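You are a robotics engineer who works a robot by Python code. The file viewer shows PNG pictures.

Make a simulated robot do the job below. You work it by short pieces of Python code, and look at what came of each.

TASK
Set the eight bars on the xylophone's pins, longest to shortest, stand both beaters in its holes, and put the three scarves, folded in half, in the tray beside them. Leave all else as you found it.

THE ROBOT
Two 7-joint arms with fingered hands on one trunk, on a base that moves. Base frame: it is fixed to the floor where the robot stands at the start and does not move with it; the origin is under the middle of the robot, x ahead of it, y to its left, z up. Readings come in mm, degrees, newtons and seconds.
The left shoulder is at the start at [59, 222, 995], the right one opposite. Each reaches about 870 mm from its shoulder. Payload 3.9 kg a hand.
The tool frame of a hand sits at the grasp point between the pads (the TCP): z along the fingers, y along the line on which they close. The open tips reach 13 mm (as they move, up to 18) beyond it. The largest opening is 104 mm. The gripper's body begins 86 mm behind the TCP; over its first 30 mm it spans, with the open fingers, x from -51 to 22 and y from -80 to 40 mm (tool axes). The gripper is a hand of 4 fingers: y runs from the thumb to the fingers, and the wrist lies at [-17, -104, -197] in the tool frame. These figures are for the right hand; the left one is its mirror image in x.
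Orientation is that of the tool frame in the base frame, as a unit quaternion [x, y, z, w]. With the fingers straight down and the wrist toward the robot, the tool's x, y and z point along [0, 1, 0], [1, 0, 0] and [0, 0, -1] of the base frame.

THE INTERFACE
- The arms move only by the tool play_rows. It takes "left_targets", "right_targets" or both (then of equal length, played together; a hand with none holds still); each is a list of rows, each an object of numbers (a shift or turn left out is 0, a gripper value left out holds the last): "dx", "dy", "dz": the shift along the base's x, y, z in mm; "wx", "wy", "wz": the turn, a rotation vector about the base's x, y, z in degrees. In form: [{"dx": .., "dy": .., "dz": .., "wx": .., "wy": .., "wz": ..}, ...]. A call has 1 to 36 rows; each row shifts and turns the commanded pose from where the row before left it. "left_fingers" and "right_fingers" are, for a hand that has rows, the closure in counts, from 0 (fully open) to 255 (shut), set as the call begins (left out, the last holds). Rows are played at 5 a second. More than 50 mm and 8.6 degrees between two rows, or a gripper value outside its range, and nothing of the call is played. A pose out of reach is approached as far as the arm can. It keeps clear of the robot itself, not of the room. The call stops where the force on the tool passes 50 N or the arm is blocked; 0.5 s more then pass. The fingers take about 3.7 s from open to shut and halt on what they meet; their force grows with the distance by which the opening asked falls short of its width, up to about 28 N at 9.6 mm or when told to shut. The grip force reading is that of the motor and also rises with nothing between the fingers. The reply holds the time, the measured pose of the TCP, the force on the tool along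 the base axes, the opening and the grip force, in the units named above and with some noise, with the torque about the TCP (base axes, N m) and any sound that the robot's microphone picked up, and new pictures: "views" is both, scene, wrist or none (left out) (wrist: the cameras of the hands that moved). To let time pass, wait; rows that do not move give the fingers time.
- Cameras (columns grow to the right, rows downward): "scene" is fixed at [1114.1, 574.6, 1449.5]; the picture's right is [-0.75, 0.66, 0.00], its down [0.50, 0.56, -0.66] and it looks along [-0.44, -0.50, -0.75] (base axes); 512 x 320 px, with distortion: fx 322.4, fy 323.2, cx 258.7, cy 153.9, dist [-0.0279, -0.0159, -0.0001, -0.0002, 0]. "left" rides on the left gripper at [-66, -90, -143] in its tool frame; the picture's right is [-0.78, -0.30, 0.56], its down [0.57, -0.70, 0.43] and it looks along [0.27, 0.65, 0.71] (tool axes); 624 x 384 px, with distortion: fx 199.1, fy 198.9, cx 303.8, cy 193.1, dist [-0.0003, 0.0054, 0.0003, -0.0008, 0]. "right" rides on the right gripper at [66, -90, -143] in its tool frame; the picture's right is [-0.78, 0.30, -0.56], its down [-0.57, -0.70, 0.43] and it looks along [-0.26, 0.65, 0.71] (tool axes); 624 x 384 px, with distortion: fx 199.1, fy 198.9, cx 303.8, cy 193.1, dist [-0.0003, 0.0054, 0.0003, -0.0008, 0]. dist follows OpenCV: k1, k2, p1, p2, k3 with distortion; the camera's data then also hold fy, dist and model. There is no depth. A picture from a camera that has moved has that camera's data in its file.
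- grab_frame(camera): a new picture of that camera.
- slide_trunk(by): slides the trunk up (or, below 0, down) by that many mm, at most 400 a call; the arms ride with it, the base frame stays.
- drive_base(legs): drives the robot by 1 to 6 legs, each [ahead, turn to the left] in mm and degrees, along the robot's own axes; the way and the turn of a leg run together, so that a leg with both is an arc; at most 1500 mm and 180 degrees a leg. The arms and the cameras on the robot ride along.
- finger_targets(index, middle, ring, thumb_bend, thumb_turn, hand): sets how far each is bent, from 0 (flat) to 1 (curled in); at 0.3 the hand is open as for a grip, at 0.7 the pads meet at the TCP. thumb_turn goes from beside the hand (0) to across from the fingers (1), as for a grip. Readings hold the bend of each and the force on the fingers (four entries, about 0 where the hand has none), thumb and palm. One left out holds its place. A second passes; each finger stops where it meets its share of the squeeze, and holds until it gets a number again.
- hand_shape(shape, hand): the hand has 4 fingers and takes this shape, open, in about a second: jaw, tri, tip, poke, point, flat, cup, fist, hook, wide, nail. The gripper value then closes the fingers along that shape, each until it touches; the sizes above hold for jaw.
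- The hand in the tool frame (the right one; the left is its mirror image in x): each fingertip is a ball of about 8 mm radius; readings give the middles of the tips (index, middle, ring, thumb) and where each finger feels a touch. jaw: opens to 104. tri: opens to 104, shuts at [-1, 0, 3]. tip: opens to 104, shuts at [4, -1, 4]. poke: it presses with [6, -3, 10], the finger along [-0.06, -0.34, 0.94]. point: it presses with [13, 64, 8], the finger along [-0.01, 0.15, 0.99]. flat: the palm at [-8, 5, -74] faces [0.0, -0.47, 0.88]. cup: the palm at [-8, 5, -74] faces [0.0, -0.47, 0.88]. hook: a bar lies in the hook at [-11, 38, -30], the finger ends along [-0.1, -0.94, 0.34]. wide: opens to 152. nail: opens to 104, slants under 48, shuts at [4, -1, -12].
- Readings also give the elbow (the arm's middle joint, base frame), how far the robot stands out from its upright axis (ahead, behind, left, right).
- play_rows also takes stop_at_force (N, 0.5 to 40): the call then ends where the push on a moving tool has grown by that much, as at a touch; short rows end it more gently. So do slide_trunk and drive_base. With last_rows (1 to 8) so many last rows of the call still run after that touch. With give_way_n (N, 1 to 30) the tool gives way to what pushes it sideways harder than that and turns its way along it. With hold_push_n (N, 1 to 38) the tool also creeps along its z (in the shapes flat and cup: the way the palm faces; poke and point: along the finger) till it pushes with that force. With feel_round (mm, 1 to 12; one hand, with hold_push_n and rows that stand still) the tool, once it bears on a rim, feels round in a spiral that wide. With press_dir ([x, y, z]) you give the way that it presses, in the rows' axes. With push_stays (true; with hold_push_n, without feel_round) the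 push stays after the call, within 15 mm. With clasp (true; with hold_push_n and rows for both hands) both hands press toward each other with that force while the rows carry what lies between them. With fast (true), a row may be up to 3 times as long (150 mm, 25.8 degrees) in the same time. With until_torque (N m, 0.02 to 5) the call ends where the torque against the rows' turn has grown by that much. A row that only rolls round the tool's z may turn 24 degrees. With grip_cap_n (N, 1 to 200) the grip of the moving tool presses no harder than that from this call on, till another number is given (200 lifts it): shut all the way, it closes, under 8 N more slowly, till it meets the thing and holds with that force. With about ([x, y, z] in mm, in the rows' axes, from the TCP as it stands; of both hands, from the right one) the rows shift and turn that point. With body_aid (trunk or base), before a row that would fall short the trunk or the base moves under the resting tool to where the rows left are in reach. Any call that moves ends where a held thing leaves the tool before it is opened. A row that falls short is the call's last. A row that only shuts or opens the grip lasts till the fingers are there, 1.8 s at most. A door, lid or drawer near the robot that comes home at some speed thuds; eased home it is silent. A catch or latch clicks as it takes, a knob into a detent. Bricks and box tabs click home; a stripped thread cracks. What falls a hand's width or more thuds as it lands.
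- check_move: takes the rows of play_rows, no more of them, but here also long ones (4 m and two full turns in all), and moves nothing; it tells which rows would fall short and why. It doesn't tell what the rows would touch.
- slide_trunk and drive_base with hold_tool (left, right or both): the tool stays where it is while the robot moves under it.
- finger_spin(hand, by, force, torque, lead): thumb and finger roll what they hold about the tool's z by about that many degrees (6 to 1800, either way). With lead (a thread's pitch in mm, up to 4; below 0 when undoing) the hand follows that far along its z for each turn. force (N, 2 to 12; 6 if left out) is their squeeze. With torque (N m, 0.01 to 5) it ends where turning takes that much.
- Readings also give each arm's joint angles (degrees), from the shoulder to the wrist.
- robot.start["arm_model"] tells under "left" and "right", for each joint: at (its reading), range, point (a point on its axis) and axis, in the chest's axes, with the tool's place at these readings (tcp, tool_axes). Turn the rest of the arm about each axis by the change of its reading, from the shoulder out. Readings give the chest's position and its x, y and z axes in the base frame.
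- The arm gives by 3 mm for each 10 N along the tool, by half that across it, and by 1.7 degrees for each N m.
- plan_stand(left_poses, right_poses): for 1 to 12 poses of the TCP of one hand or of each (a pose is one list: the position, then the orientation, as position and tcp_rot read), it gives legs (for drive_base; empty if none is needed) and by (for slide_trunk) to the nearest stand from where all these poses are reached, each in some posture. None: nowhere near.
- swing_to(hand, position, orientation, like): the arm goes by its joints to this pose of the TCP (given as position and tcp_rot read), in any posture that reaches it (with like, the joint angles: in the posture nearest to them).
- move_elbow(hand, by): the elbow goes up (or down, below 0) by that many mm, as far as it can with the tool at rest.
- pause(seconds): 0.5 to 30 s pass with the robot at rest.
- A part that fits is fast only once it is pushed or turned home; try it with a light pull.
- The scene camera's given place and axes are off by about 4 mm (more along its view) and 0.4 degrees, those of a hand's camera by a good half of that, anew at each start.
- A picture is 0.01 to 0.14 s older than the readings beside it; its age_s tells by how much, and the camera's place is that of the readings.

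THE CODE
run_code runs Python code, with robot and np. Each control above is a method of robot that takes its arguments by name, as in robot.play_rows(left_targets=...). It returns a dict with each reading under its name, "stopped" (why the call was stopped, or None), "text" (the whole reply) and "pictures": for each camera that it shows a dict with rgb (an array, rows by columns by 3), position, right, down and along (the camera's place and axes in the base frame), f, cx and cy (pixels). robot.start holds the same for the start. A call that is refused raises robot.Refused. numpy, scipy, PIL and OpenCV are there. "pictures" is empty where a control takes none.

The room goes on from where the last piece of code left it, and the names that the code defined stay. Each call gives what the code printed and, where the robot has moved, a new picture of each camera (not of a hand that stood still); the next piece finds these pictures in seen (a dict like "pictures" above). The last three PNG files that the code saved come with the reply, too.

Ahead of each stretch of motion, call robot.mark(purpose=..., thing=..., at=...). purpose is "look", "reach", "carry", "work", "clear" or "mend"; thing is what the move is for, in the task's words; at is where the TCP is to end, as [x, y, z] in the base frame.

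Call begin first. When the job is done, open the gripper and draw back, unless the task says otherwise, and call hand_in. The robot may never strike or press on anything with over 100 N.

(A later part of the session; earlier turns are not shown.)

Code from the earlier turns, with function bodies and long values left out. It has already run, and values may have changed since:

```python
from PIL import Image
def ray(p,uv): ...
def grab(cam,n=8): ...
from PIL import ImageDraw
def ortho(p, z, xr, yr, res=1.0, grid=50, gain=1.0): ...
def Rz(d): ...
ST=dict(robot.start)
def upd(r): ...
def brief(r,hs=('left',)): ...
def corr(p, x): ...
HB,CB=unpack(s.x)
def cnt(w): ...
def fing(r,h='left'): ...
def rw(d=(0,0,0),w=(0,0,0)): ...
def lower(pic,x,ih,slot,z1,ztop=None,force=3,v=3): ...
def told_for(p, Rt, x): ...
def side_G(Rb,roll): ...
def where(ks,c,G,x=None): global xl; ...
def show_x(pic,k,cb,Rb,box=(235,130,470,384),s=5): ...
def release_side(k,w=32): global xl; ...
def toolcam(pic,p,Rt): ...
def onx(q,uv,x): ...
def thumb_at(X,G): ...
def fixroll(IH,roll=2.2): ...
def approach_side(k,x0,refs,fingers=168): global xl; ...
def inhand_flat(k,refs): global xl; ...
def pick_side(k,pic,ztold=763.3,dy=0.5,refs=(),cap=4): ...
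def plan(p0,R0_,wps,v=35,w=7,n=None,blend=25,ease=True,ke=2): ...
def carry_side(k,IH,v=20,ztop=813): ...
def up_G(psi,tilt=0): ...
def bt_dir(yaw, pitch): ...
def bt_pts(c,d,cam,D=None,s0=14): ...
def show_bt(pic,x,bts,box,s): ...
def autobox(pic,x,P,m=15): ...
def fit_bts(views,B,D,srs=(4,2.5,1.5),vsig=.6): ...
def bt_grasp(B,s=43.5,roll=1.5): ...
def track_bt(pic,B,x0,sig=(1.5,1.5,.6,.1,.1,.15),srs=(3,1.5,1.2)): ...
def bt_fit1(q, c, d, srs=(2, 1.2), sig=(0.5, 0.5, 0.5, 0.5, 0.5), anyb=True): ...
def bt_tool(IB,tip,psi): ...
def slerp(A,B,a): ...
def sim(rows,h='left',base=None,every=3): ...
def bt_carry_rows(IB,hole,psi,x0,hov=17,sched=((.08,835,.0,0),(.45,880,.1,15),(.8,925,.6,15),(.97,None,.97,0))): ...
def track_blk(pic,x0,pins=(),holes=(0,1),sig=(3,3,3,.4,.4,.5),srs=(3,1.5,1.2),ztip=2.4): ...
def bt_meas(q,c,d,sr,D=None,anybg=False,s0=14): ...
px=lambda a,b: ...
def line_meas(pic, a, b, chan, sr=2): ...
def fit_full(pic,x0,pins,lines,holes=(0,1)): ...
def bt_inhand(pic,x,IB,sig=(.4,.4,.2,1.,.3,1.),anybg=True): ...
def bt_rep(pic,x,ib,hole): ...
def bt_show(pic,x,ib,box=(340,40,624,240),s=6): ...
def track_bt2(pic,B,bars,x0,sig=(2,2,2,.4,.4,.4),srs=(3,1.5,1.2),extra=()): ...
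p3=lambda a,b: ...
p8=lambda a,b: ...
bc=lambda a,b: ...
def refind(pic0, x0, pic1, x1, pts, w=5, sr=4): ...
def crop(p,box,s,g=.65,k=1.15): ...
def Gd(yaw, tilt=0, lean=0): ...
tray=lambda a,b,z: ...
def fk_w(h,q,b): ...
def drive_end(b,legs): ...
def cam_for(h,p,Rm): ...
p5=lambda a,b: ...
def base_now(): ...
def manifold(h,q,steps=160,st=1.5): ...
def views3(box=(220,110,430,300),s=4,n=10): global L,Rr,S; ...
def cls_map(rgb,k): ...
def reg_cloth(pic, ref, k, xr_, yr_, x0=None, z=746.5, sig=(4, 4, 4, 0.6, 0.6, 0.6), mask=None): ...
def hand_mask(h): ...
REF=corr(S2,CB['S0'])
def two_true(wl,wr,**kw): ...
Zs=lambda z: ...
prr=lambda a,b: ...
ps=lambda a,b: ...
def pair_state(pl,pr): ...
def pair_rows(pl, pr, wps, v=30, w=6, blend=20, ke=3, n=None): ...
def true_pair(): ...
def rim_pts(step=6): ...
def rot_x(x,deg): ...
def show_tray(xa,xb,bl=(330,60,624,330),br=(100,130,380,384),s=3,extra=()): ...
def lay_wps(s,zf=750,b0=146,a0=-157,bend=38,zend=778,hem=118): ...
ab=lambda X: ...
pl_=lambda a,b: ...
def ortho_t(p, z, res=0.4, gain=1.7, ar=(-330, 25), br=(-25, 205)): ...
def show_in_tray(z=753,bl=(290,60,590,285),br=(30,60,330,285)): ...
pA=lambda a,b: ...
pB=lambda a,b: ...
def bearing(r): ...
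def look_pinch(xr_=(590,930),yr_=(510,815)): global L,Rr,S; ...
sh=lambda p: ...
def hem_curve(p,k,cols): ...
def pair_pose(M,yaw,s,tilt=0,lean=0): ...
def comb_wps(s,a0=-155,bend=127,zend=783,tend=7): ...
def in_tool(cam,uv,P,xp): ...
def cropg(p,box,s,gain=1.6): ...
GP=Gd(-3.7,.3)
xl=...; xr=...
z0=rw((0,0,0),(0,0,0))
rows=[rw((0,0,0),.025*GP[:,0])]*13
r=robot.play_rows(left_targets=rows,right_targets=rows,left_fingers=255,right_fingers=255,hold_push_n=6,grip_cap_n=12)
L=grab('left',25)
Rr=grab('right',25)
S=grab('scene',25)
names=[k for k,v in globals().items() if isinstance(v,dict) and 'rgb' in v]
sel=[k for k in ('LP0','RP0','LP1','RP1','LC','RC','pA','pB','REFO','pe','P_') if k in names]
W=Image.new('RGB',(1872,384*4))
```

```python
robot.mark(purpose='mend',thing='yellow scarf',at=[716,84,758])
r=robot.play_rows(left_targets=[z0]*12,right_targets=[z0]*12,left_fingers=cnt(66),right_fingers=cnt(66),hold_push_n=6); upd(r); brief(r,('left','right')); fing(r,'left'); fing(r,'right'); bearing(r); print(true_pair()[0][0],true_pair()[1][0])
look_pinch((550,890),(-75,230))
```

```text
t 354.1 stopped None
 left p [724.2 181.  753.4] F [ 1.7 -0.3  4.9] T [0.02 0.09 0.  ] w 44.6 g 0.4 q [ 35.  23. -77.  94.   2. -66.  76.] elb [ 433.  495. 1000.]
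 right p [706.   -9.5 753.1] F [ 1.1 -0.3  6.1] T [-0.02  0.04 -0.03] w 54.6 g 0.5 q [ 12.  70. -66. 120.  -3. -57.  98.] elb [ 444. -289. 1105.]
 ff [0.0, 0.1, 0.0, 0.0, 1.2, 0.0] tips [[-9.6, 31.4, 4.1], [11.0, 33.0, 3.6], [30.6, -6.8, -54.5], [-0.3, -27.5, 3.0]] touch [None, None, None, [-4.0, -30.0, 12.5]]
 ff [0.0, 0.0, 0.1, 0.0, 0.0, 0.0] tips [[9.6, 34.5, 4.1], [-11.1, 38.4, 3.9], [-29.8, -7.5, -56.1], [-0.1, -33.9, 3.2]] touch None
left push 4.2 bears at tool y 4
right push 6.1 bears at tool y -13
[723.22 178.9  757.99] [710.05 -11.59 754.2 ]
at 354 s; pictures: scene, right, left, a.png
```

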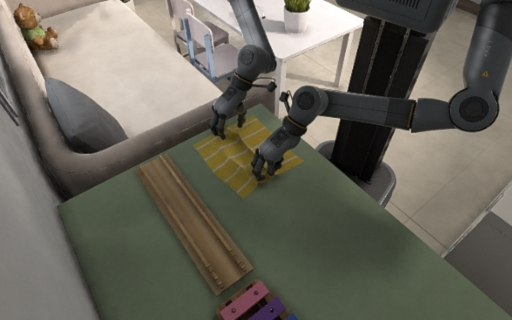

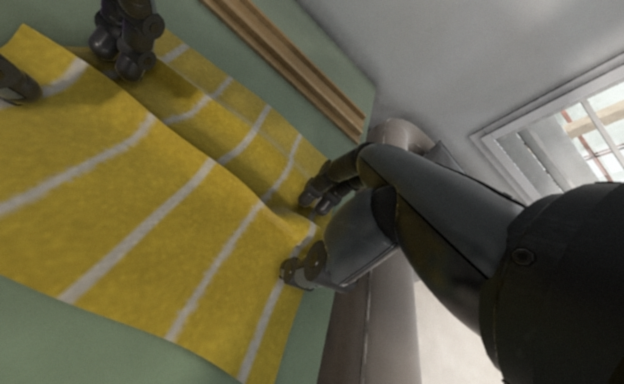

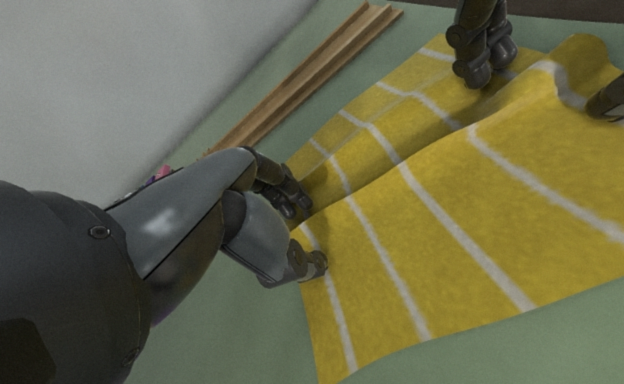

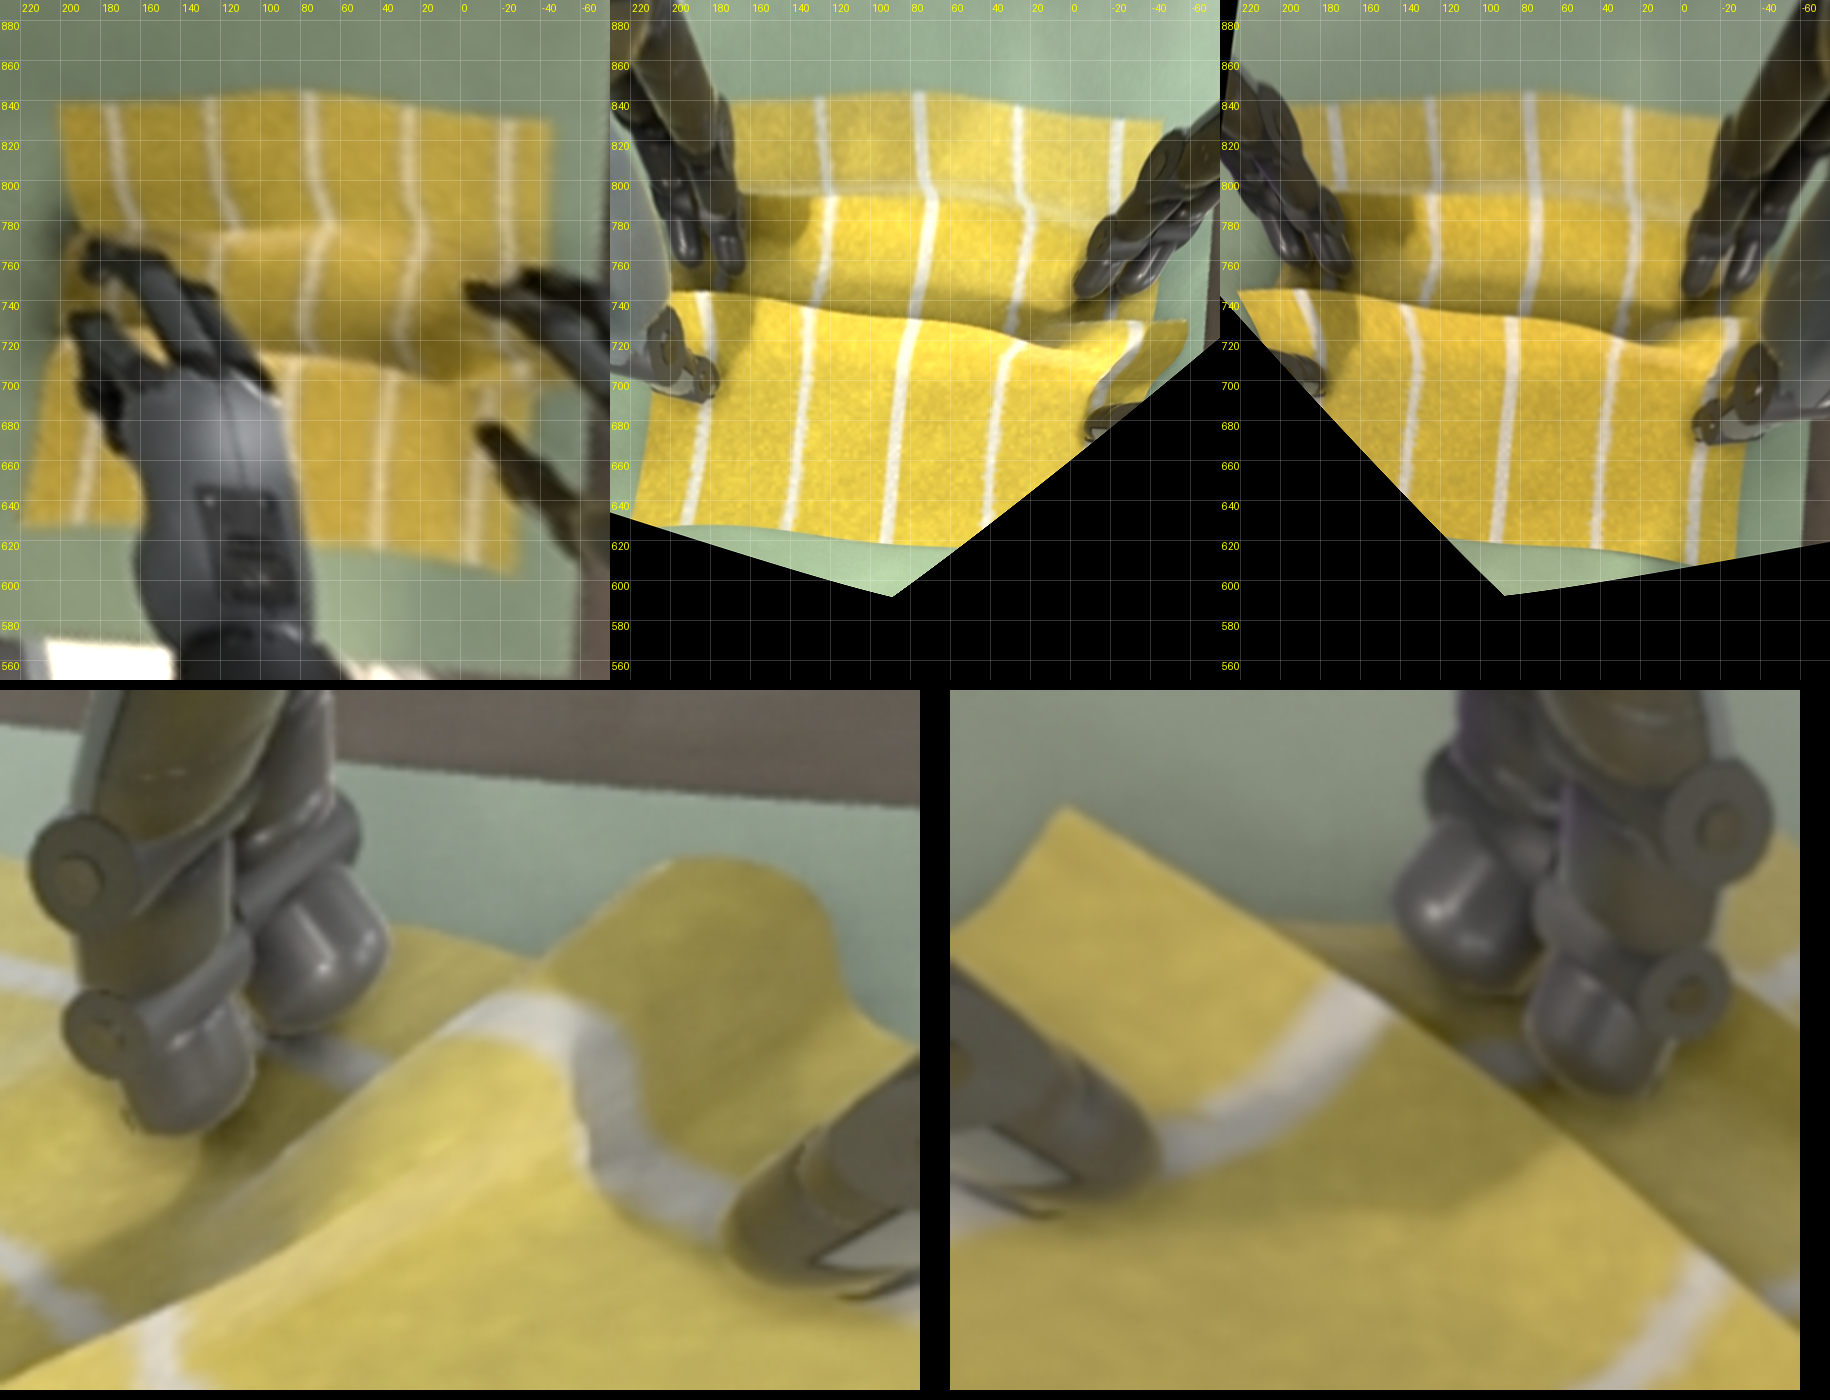

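```python
Lc=corr(L,xl); Rc=corr(Rr,xr); Sc=corr(S,CB['S0'])
def on_plane(cam,uv,p0,yaw):
    n=Rz(yaw)@[0,1,0]; d=ray(cam,np.array(uv,float)); o=cam['position']; return o+d*((np.array(p0)-o)@n)/(d@n)
print('left stripe')
for q in ((1165,1150),(1230,1130),(1280,1085),(1320,1035),(1360,990),(1490,1060),(1530,1070)):
    print(on_plane(Rc,((q[0]-950)/5-.5,(q[1]-690)/5-.5),(690,184.5,747),-7).round(1))
print('right stripe')
for q in ((730,1210),(660,1185),(615,1150),(605,1080),(585,1030),(530,1010),(470,1020),(370,1075),(280,1040)):
    print(on_plane(Lc,(440+q[0]/5-.5,(q[1]-690)/5-.5),(680,-12,747),-7).round(1))
for h,P in zip(('left','right'),true_pair()):
    print(h,[(P[0]+P[1]@np.array(t)).round(1) for t in ST[h+'_fingertips']])
W=Image.new('RGB',(1830,1400)); W.paste(ortho(Sc,746.5,(580,860),(-65,235),0.3,10,1.4),(0,0)); W.paste(ortho(REF,746.5,(570,860),(-65,235),0.4,10,1.4),(1020,0)); W.save('a.png')
```

```text
left stripe
[709.2 182.1 744.2]
[715.9 181.3 744.7]
[722.6 180.5 749.5]
[728.5 179.8 755.2]
[734.3 179.1 760.3]
[748.3 177.3 745.6]
[753.9 176.7 742. ]
right stripe
[685.5 -12.7 747.8]
[692.5 -13.5 747.8]
[698.3 -14.2 750.4]
[702.4 -14.7 758.9]
[706.4 -15.2 764.2]
[712.7 -16.  764.7]
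[719.  -16.8 761.2]
[729.7 -18.1 748.4]
[744.7 -19.9 748.6]
left [array([753.9, 167.1, 753.9]), array([756.9, 187.5, 754.2]), array([718.8, 210.2, 812.3]), array([695.8, 180.5, 755.1])]
right [array([745. ,  -4.1, 749.9]), array([747.7, -25. , 750.2]), array([701.1, -40.7, 810.4]), array([676.2,  -9.7, 751.2])]
at 354 s; pictures: a.png
```

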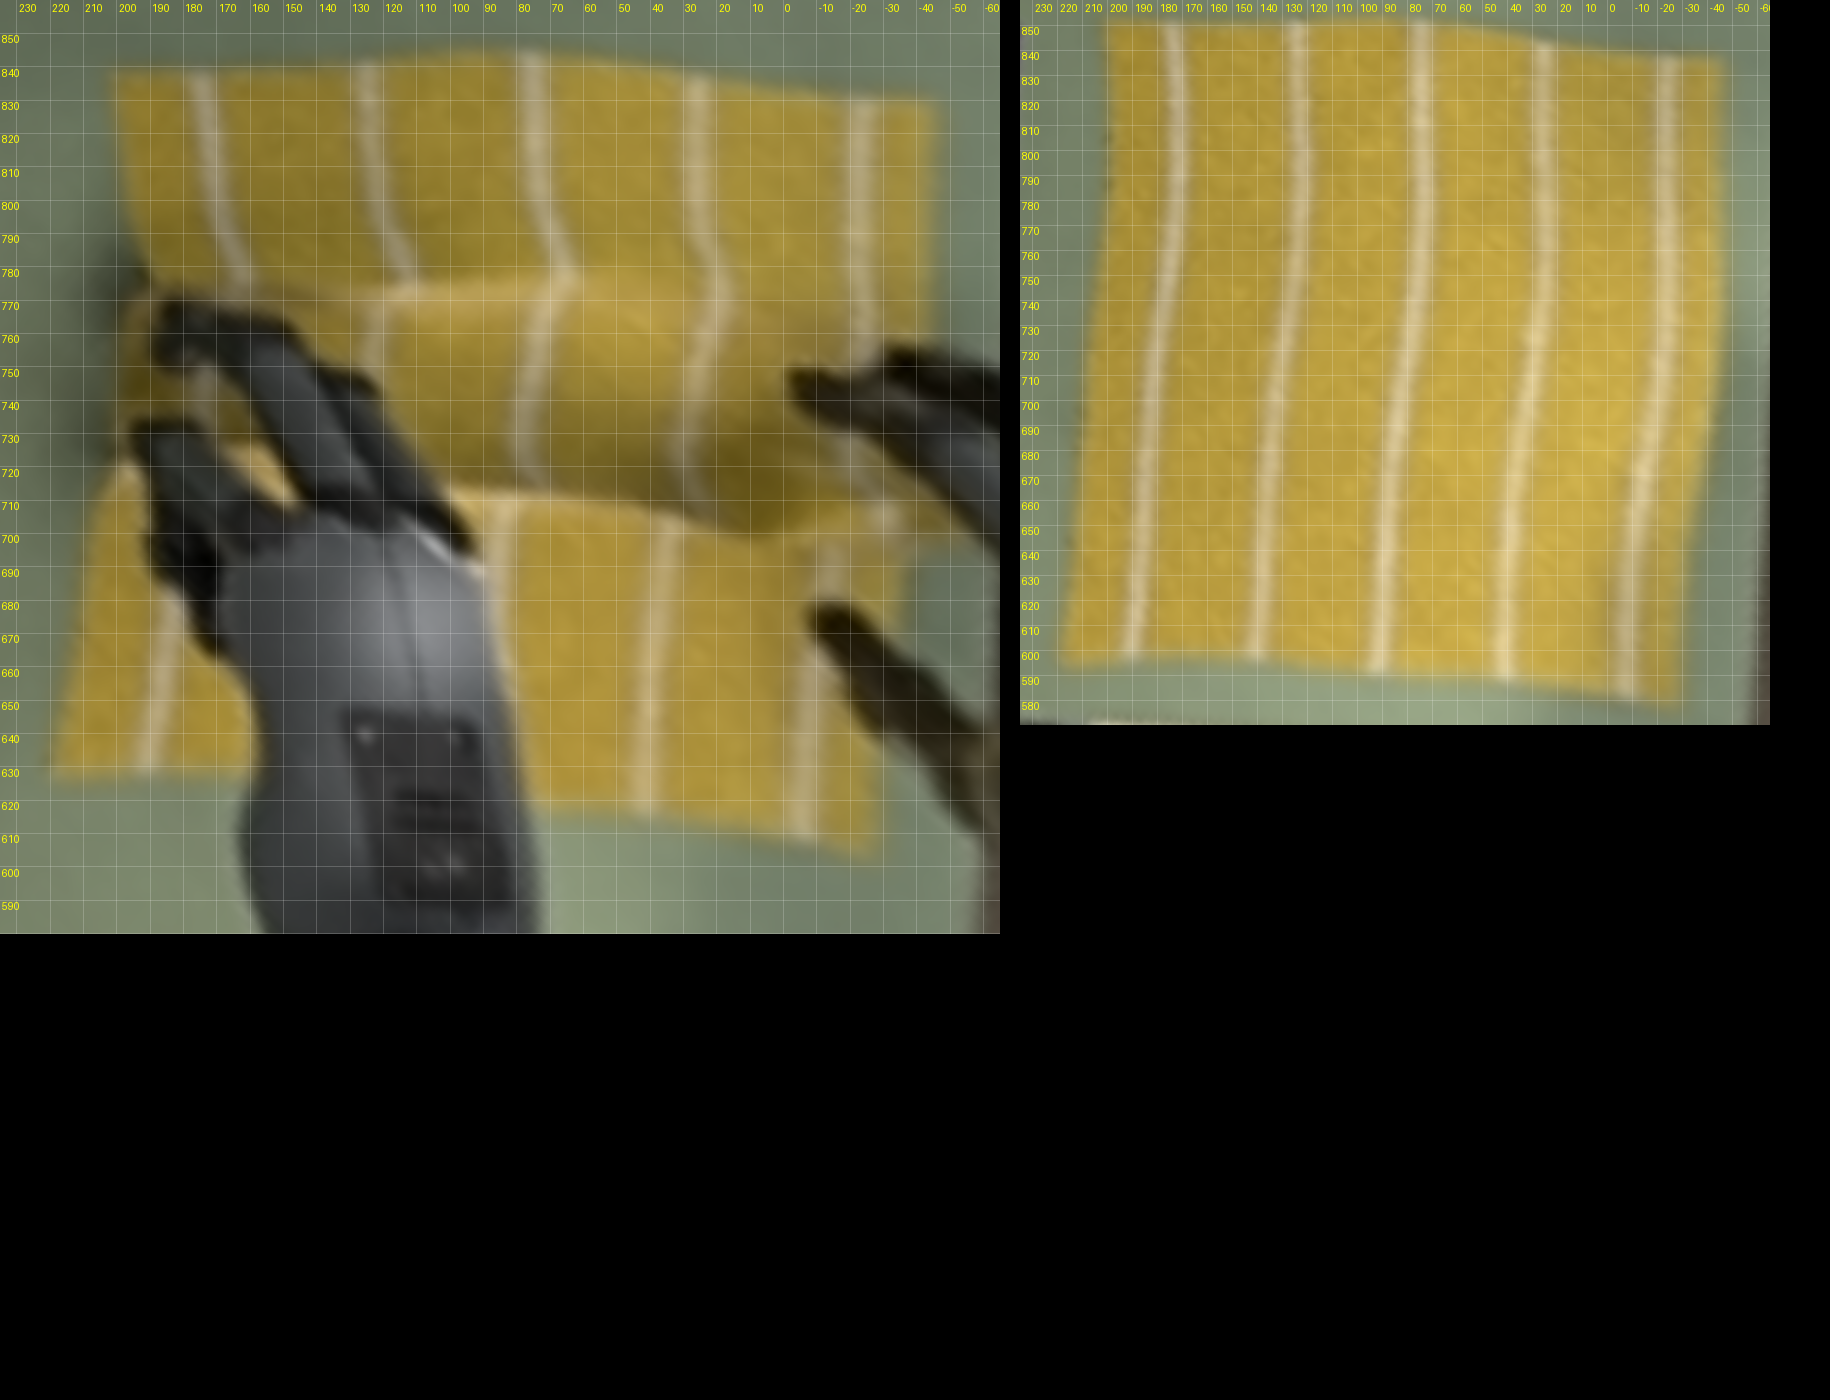

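```python
ex=Rz(-5)@[1,0,0]
def step(dx,up,back):
    return [rw(Zs(up*.6)),rw(Zs(up*.4)+ex*dx*.15),rw(ex*dx*.45),rw(ex*dx*.4),rw(Zs(-(up-back)*.5)),rw(Zs(-(up-back)*.5))]
try: rw((0,0,1))
except TypeError:
    _rw=rw; rw=lambda d,w=(0,0,0): _rw(d,w)
r=robot.play_rows(left_targets=step(15,10,3),right_targets=step(8,7,3),left_fingers=cnt(37),right_fingers=cnt(39)); upd(r); brief(r,('left','right')); fing(r,'left'); fing(r,'right')
for h,P in zip(('left','right'),true_pair()):
    print(h,P[0],[(P[0]+P[1]@np.array(t)).round(1) for t in ST[h+'_fingertips']])
look_pinch((550,890),(-75,230))
```

```text
t 355.0 stopped stopped in row 3 (left hand): the held thing left the tool; the commanded pose is now the measured one
 left p [730.  181.8 760.7] F [0.3 0.2 0.9] T [-0.03  0.11 -0.03] w 35.1 g 0.1 q [ 35.  23. -76.  94.   3. -66.  75.] elb [ 436.  495. 1003.]
 right p [708.8 -10.6 757. ] F [-0.3 -0.2 -0.1] T [ 0.03 -0.03  0.01] w 37.2 g 0.0 q [ 12.  71. -66. 120.  -2. -57.  98.] elb [ 445. -290. 1108.]
 ff [0.1, 0.0, 0.0, 0.0, 0.0, 0.1] tips [[-9.0, 26.0, 3.8], [10.8, 25.7, 4.3], [29.8, -6.5, -54.7], [-0.4, -24.4, 3.5]] touch None
 ff [0.0, 0.0, 0.0, 0.0, 0.0, 0.0] tips [[8.8, 25.7, 3.5], [-11.0, 28.1, 2.8], [-29.8, -7.5, -56.1], [0.2, -23.3, 2.4]] touch None
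left [729.1  179.68 765.23] [array([754.4, 169. , 761.3]), array([755.4, 188.7, 760.7]), array([725. , 210.1, 819.8]), array([704.7, 180.9, 761.9])]
right [712.85 -12.65 758.09] [array([739. ,  -5.5, 754.3]), array([740.2, -25.4, 755.1]), array([704. , -41.8, 814.3]), array([689.6, -11. , 755.9])]
at 355 s; pictures: scene, right, left, a.png
```

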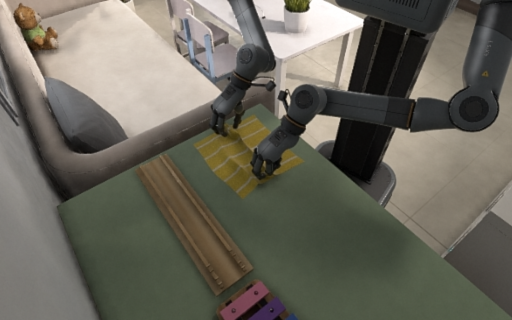

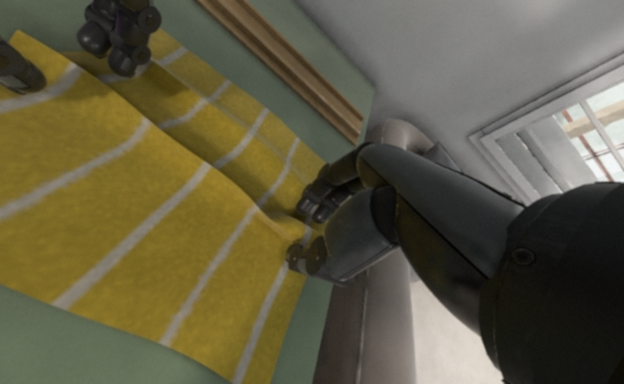

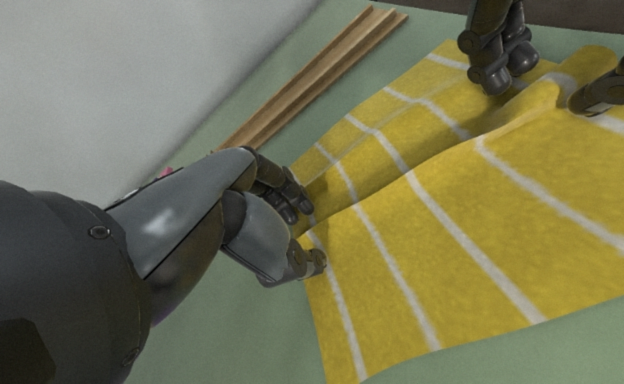

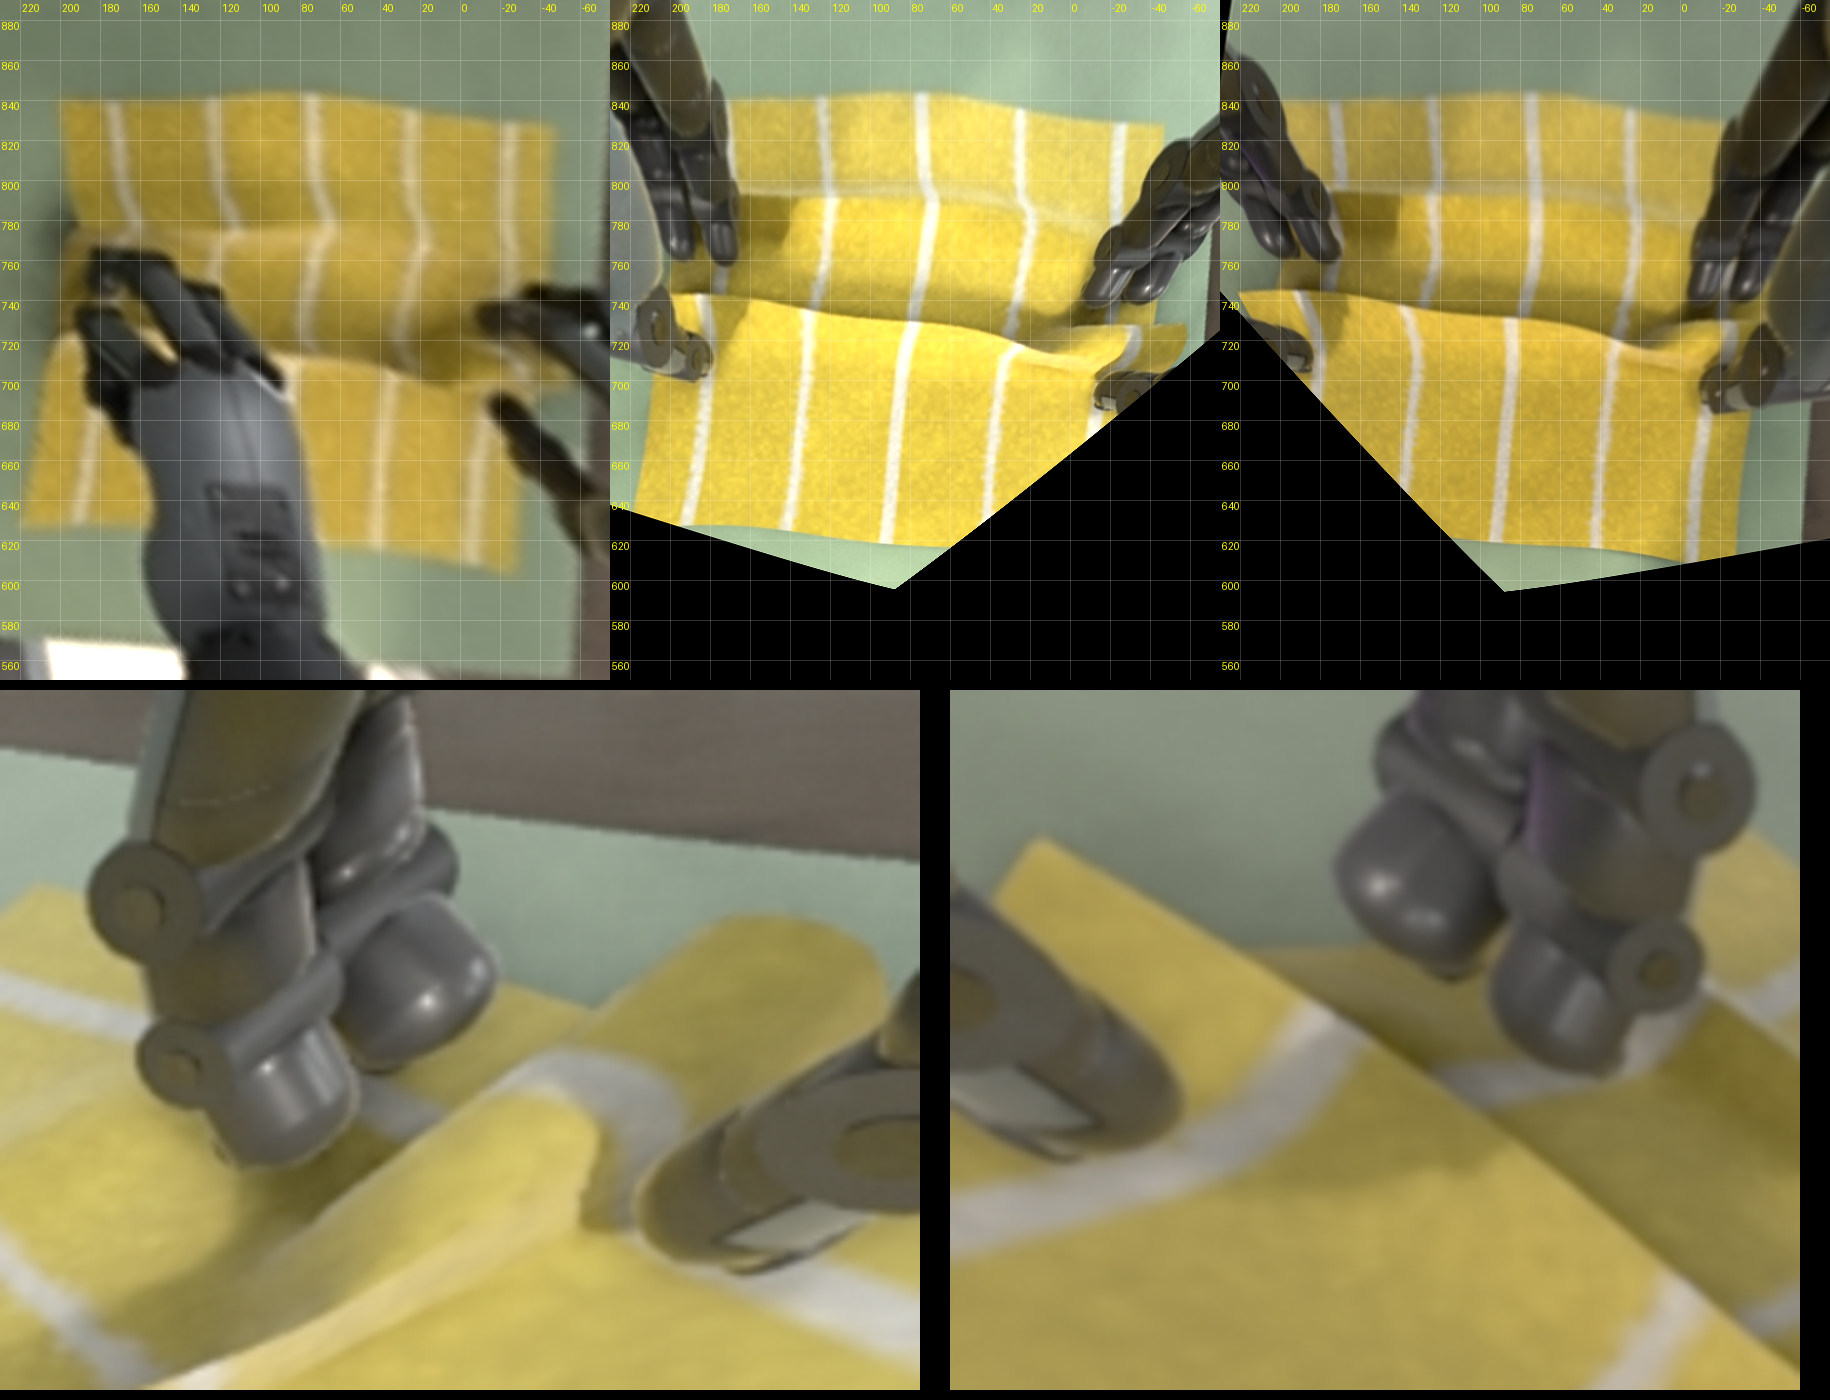

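```python
r=robot.play_rows(left_targets=[rw(ex*4+Zs(1)),rw(ex*5),rw(ex*2+Zs(-3))],right_targets=[rw(ex*1.5+Zs(.5)),rw(ex*2),rw(Zs(-1))]); upd(r); brief(r,('left','right'))
if not r['stopped']:
    F0={h:(np.array(r[h+'_ft_force']),np.array(r[h+'_torque'])) for h in ('left','right')}
    r=robot.play_rows(left_targets=[z0]*7,right_targets=[z0]*7,hold_push_n=6); upd(r); brief(r,('left','right')); fing(r,'left'); fing(r,'right'); bearing(r)
for h,P in zip(('left','right'),true_pair()):
    print(h,P[0],[(P[0]+P[1]@np.array(t)).round(1) for t in ST[h+'_fingertips']])
look_pinch((550,890),(-75,230))
```

```text
t 356.0 stopped None
 left p [741.  180.7 759.3] F [0.5 0.1 0.7] T [-0.02  0.13 -0.02] w 36.3 g 0.0 q [ 36.  22. -76.  92.   4. -65.  74.] elb [ 441.  490. 1004.]
 right p [712.3 -11.3 756.4] F [-0.3 -0.3  0. ] T [ 0.04 -0.02  0.01] w 36.7 g 0.0 q [ 12.  70. -65. 120.  -2. -57.  98.] elb [ 446. -289. 1107.]
t 357.9 stopped None
 left p [740.5 180.4 753.5] F [1.1 1.3 7.1] T [-0.05  0.1  -0.02] w 36.4 g 0.0 q [ 36.  21. -76.  90.   3. -64.  75.] elb [ 439.  488. 1002.]
 right p [711.9 -11.3 753.2] F [-0.4 -1.2  5.9] T [-0.02  0.02  0.02] w 38.2 g 0.0 q [ 12.  70. -66. 119.  -2. -56.  98.] elb [ 445. -288. 1105.]
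 ff [0.0, 0.0, 0.0, 0.1, 1.2, 0.0] tips [[-9.0, 26.0, 3.8], [12.1, 24.9, 4.8], [29.8, -6.5, -54.7], [-1.0, -27.5, 3.1]] touch [None, None, None, [-4.7, -31.1, 13.9]]
 ff [0.1, 0.1, 0.1, 0.0, 0.1, 0.0] tips [[8.8, 26.8, 3.7], [-10.8, 27.1, 3.7], [-30.2, -7.0, -53.6], [0.0, -27.6, 3.0]] touch None
left push 6.4 bears at tool y 5
right push 5.9 bears at tool y -6
left [739.44 178.33 757.98] [array([764.8, 167.6, 754.2]), array([765.1, 188.7, 753.1]), array([734.9, 208.8, 812.5]), array([711.9, 179.1, 754.9])]
right [715.94 -13.42 754.29] [array([743.2,  -6.3, 750.4]), array([742.3, -25.8, 750.5]), array([707.5, -43. , 808. ]), array([688.4, -11.8, 751.5])]
at 358 s; pictures: scene, right, left, a.png
```

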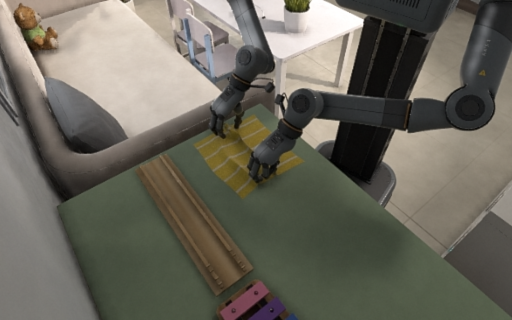

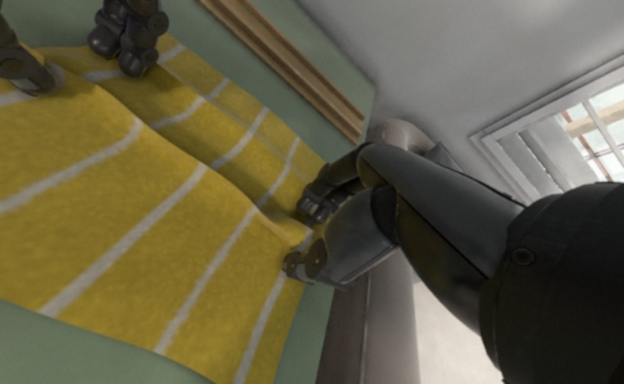

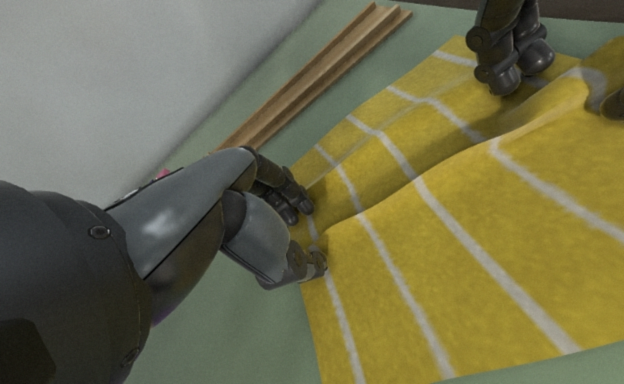

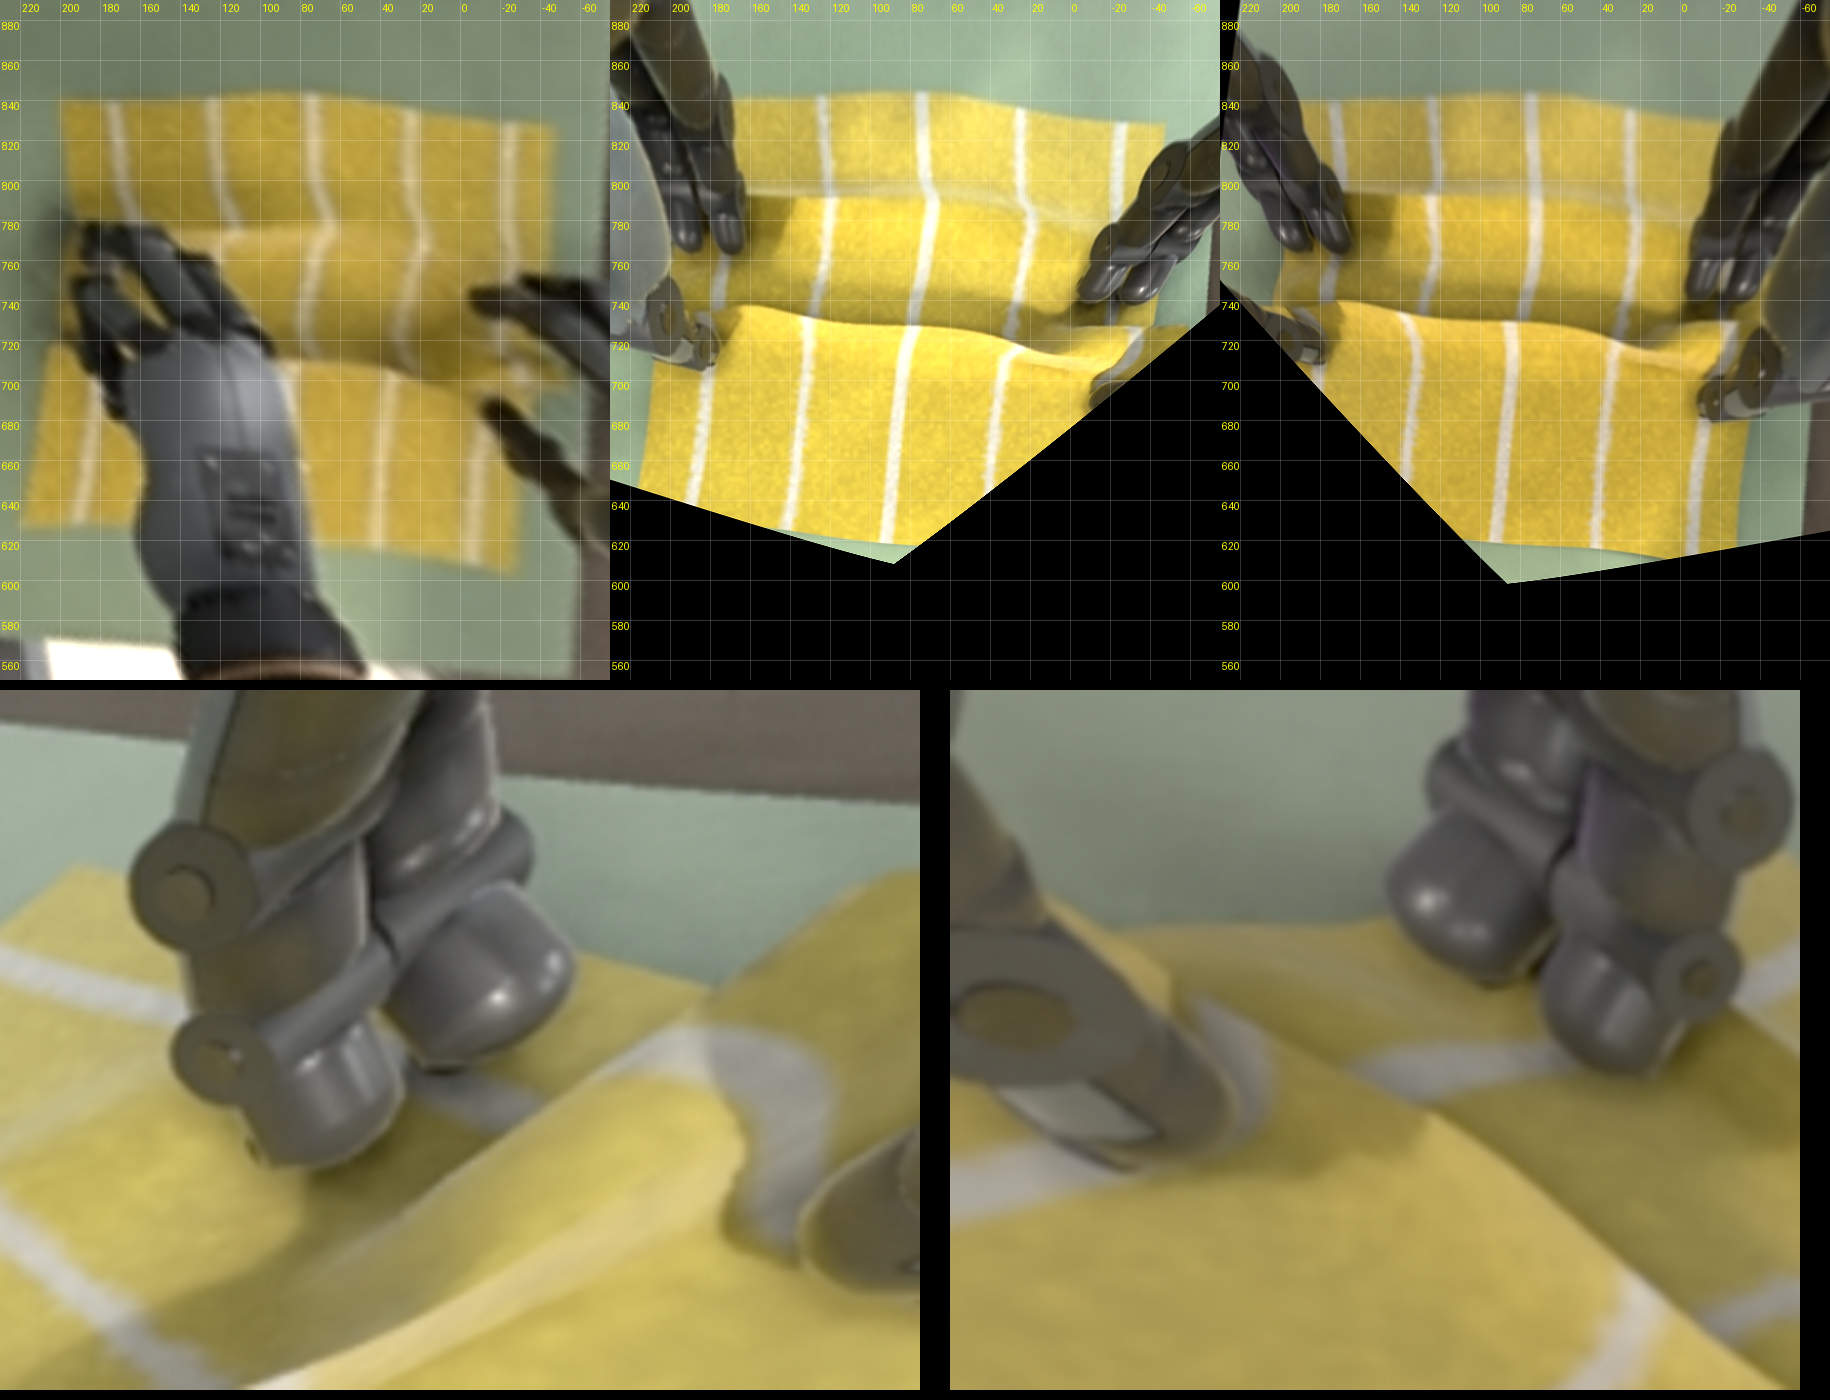

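```python
robot.mark(purpose='work',thing='yellow scarf',at=[728,83,757])
r=robot.play_rows(left_targets=[z0]*5,right_targets=[z0]*5,left_fingers=cnt(20),right_fingers=cnt(20),hold_push_n=6,grip_cap_n=12); upd(r); brief(r,('left','right')); fing(r,'left'); fing(r,'right'); bearing(r)
for h,P in zip(('left','right'),true_pair()):
    print(h,P[0],[(P[0]+P[1]@np.array(t)).round(1) for t in ST[h+'_fingertips']])
look_pinch((550,890),(-75,230))
```

```text
t 360.1 stopped stopped in row 1 (left hand): the held thing left the tool; the commanded pose is now the measured one
 left p [740.8 179.9 753.3] F [0.5 0.6 4.1] T [-0.09  0.16 -0.06] w 20.4 g 0.1 q [ 36.  21. -76.  91.   3. -64.  75.] elb [ 439.  488. 1002.]
 right p [712.4 -10.6 752.4] F [-0.3 -0.1  1.8] T [ 0.01 -0.02  0.  ] w 14.2 g 2.3 q [ 12.  70. -65. 119.  -2. -57.  98.] elb [ 445. -288. 1104.]
 ff [0.0, 0.0, 0.0, 0.0, 1.0, 0.1] tips [[-6.8, 18.0, 3.8], [11.0, 16.6, 3.4], [29.8, -6.5, -54.7], [0.5, -18.5, 1.8]] touch [None, None, None, [-4.6, -21.5, 13.2]]
 ff [0.0, 0.0, 0.0, 0.1, 0.0, 0.0] tips [[9.1, 9.9, 3.3], [-11.4, 12.2, 3.7], [-29.7, -6.4, -58.7], [1.2, -12.7, 1.8]] touch None
left push 3.4 bears at tool y -8
right push 1.8 bears at tool y 1
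left [739.83 177.79 757.88] [array([757.3, 169.8, 754.1]), array([757.1, 187.6, 754.4]), array([735.4, 208.4, 812.4]), array([721.4, 179.5, 756.1])]
right [716.44 -12.7  753.49] [array([726.9,  -4.2, 750.1]), array([727.9, -24.8, 749.7]), array([708.6, -41.8, 812.3]), array([703.8, -10.7, 751.8])]
at 360 s; pictures: scene, right, left, a.png
```

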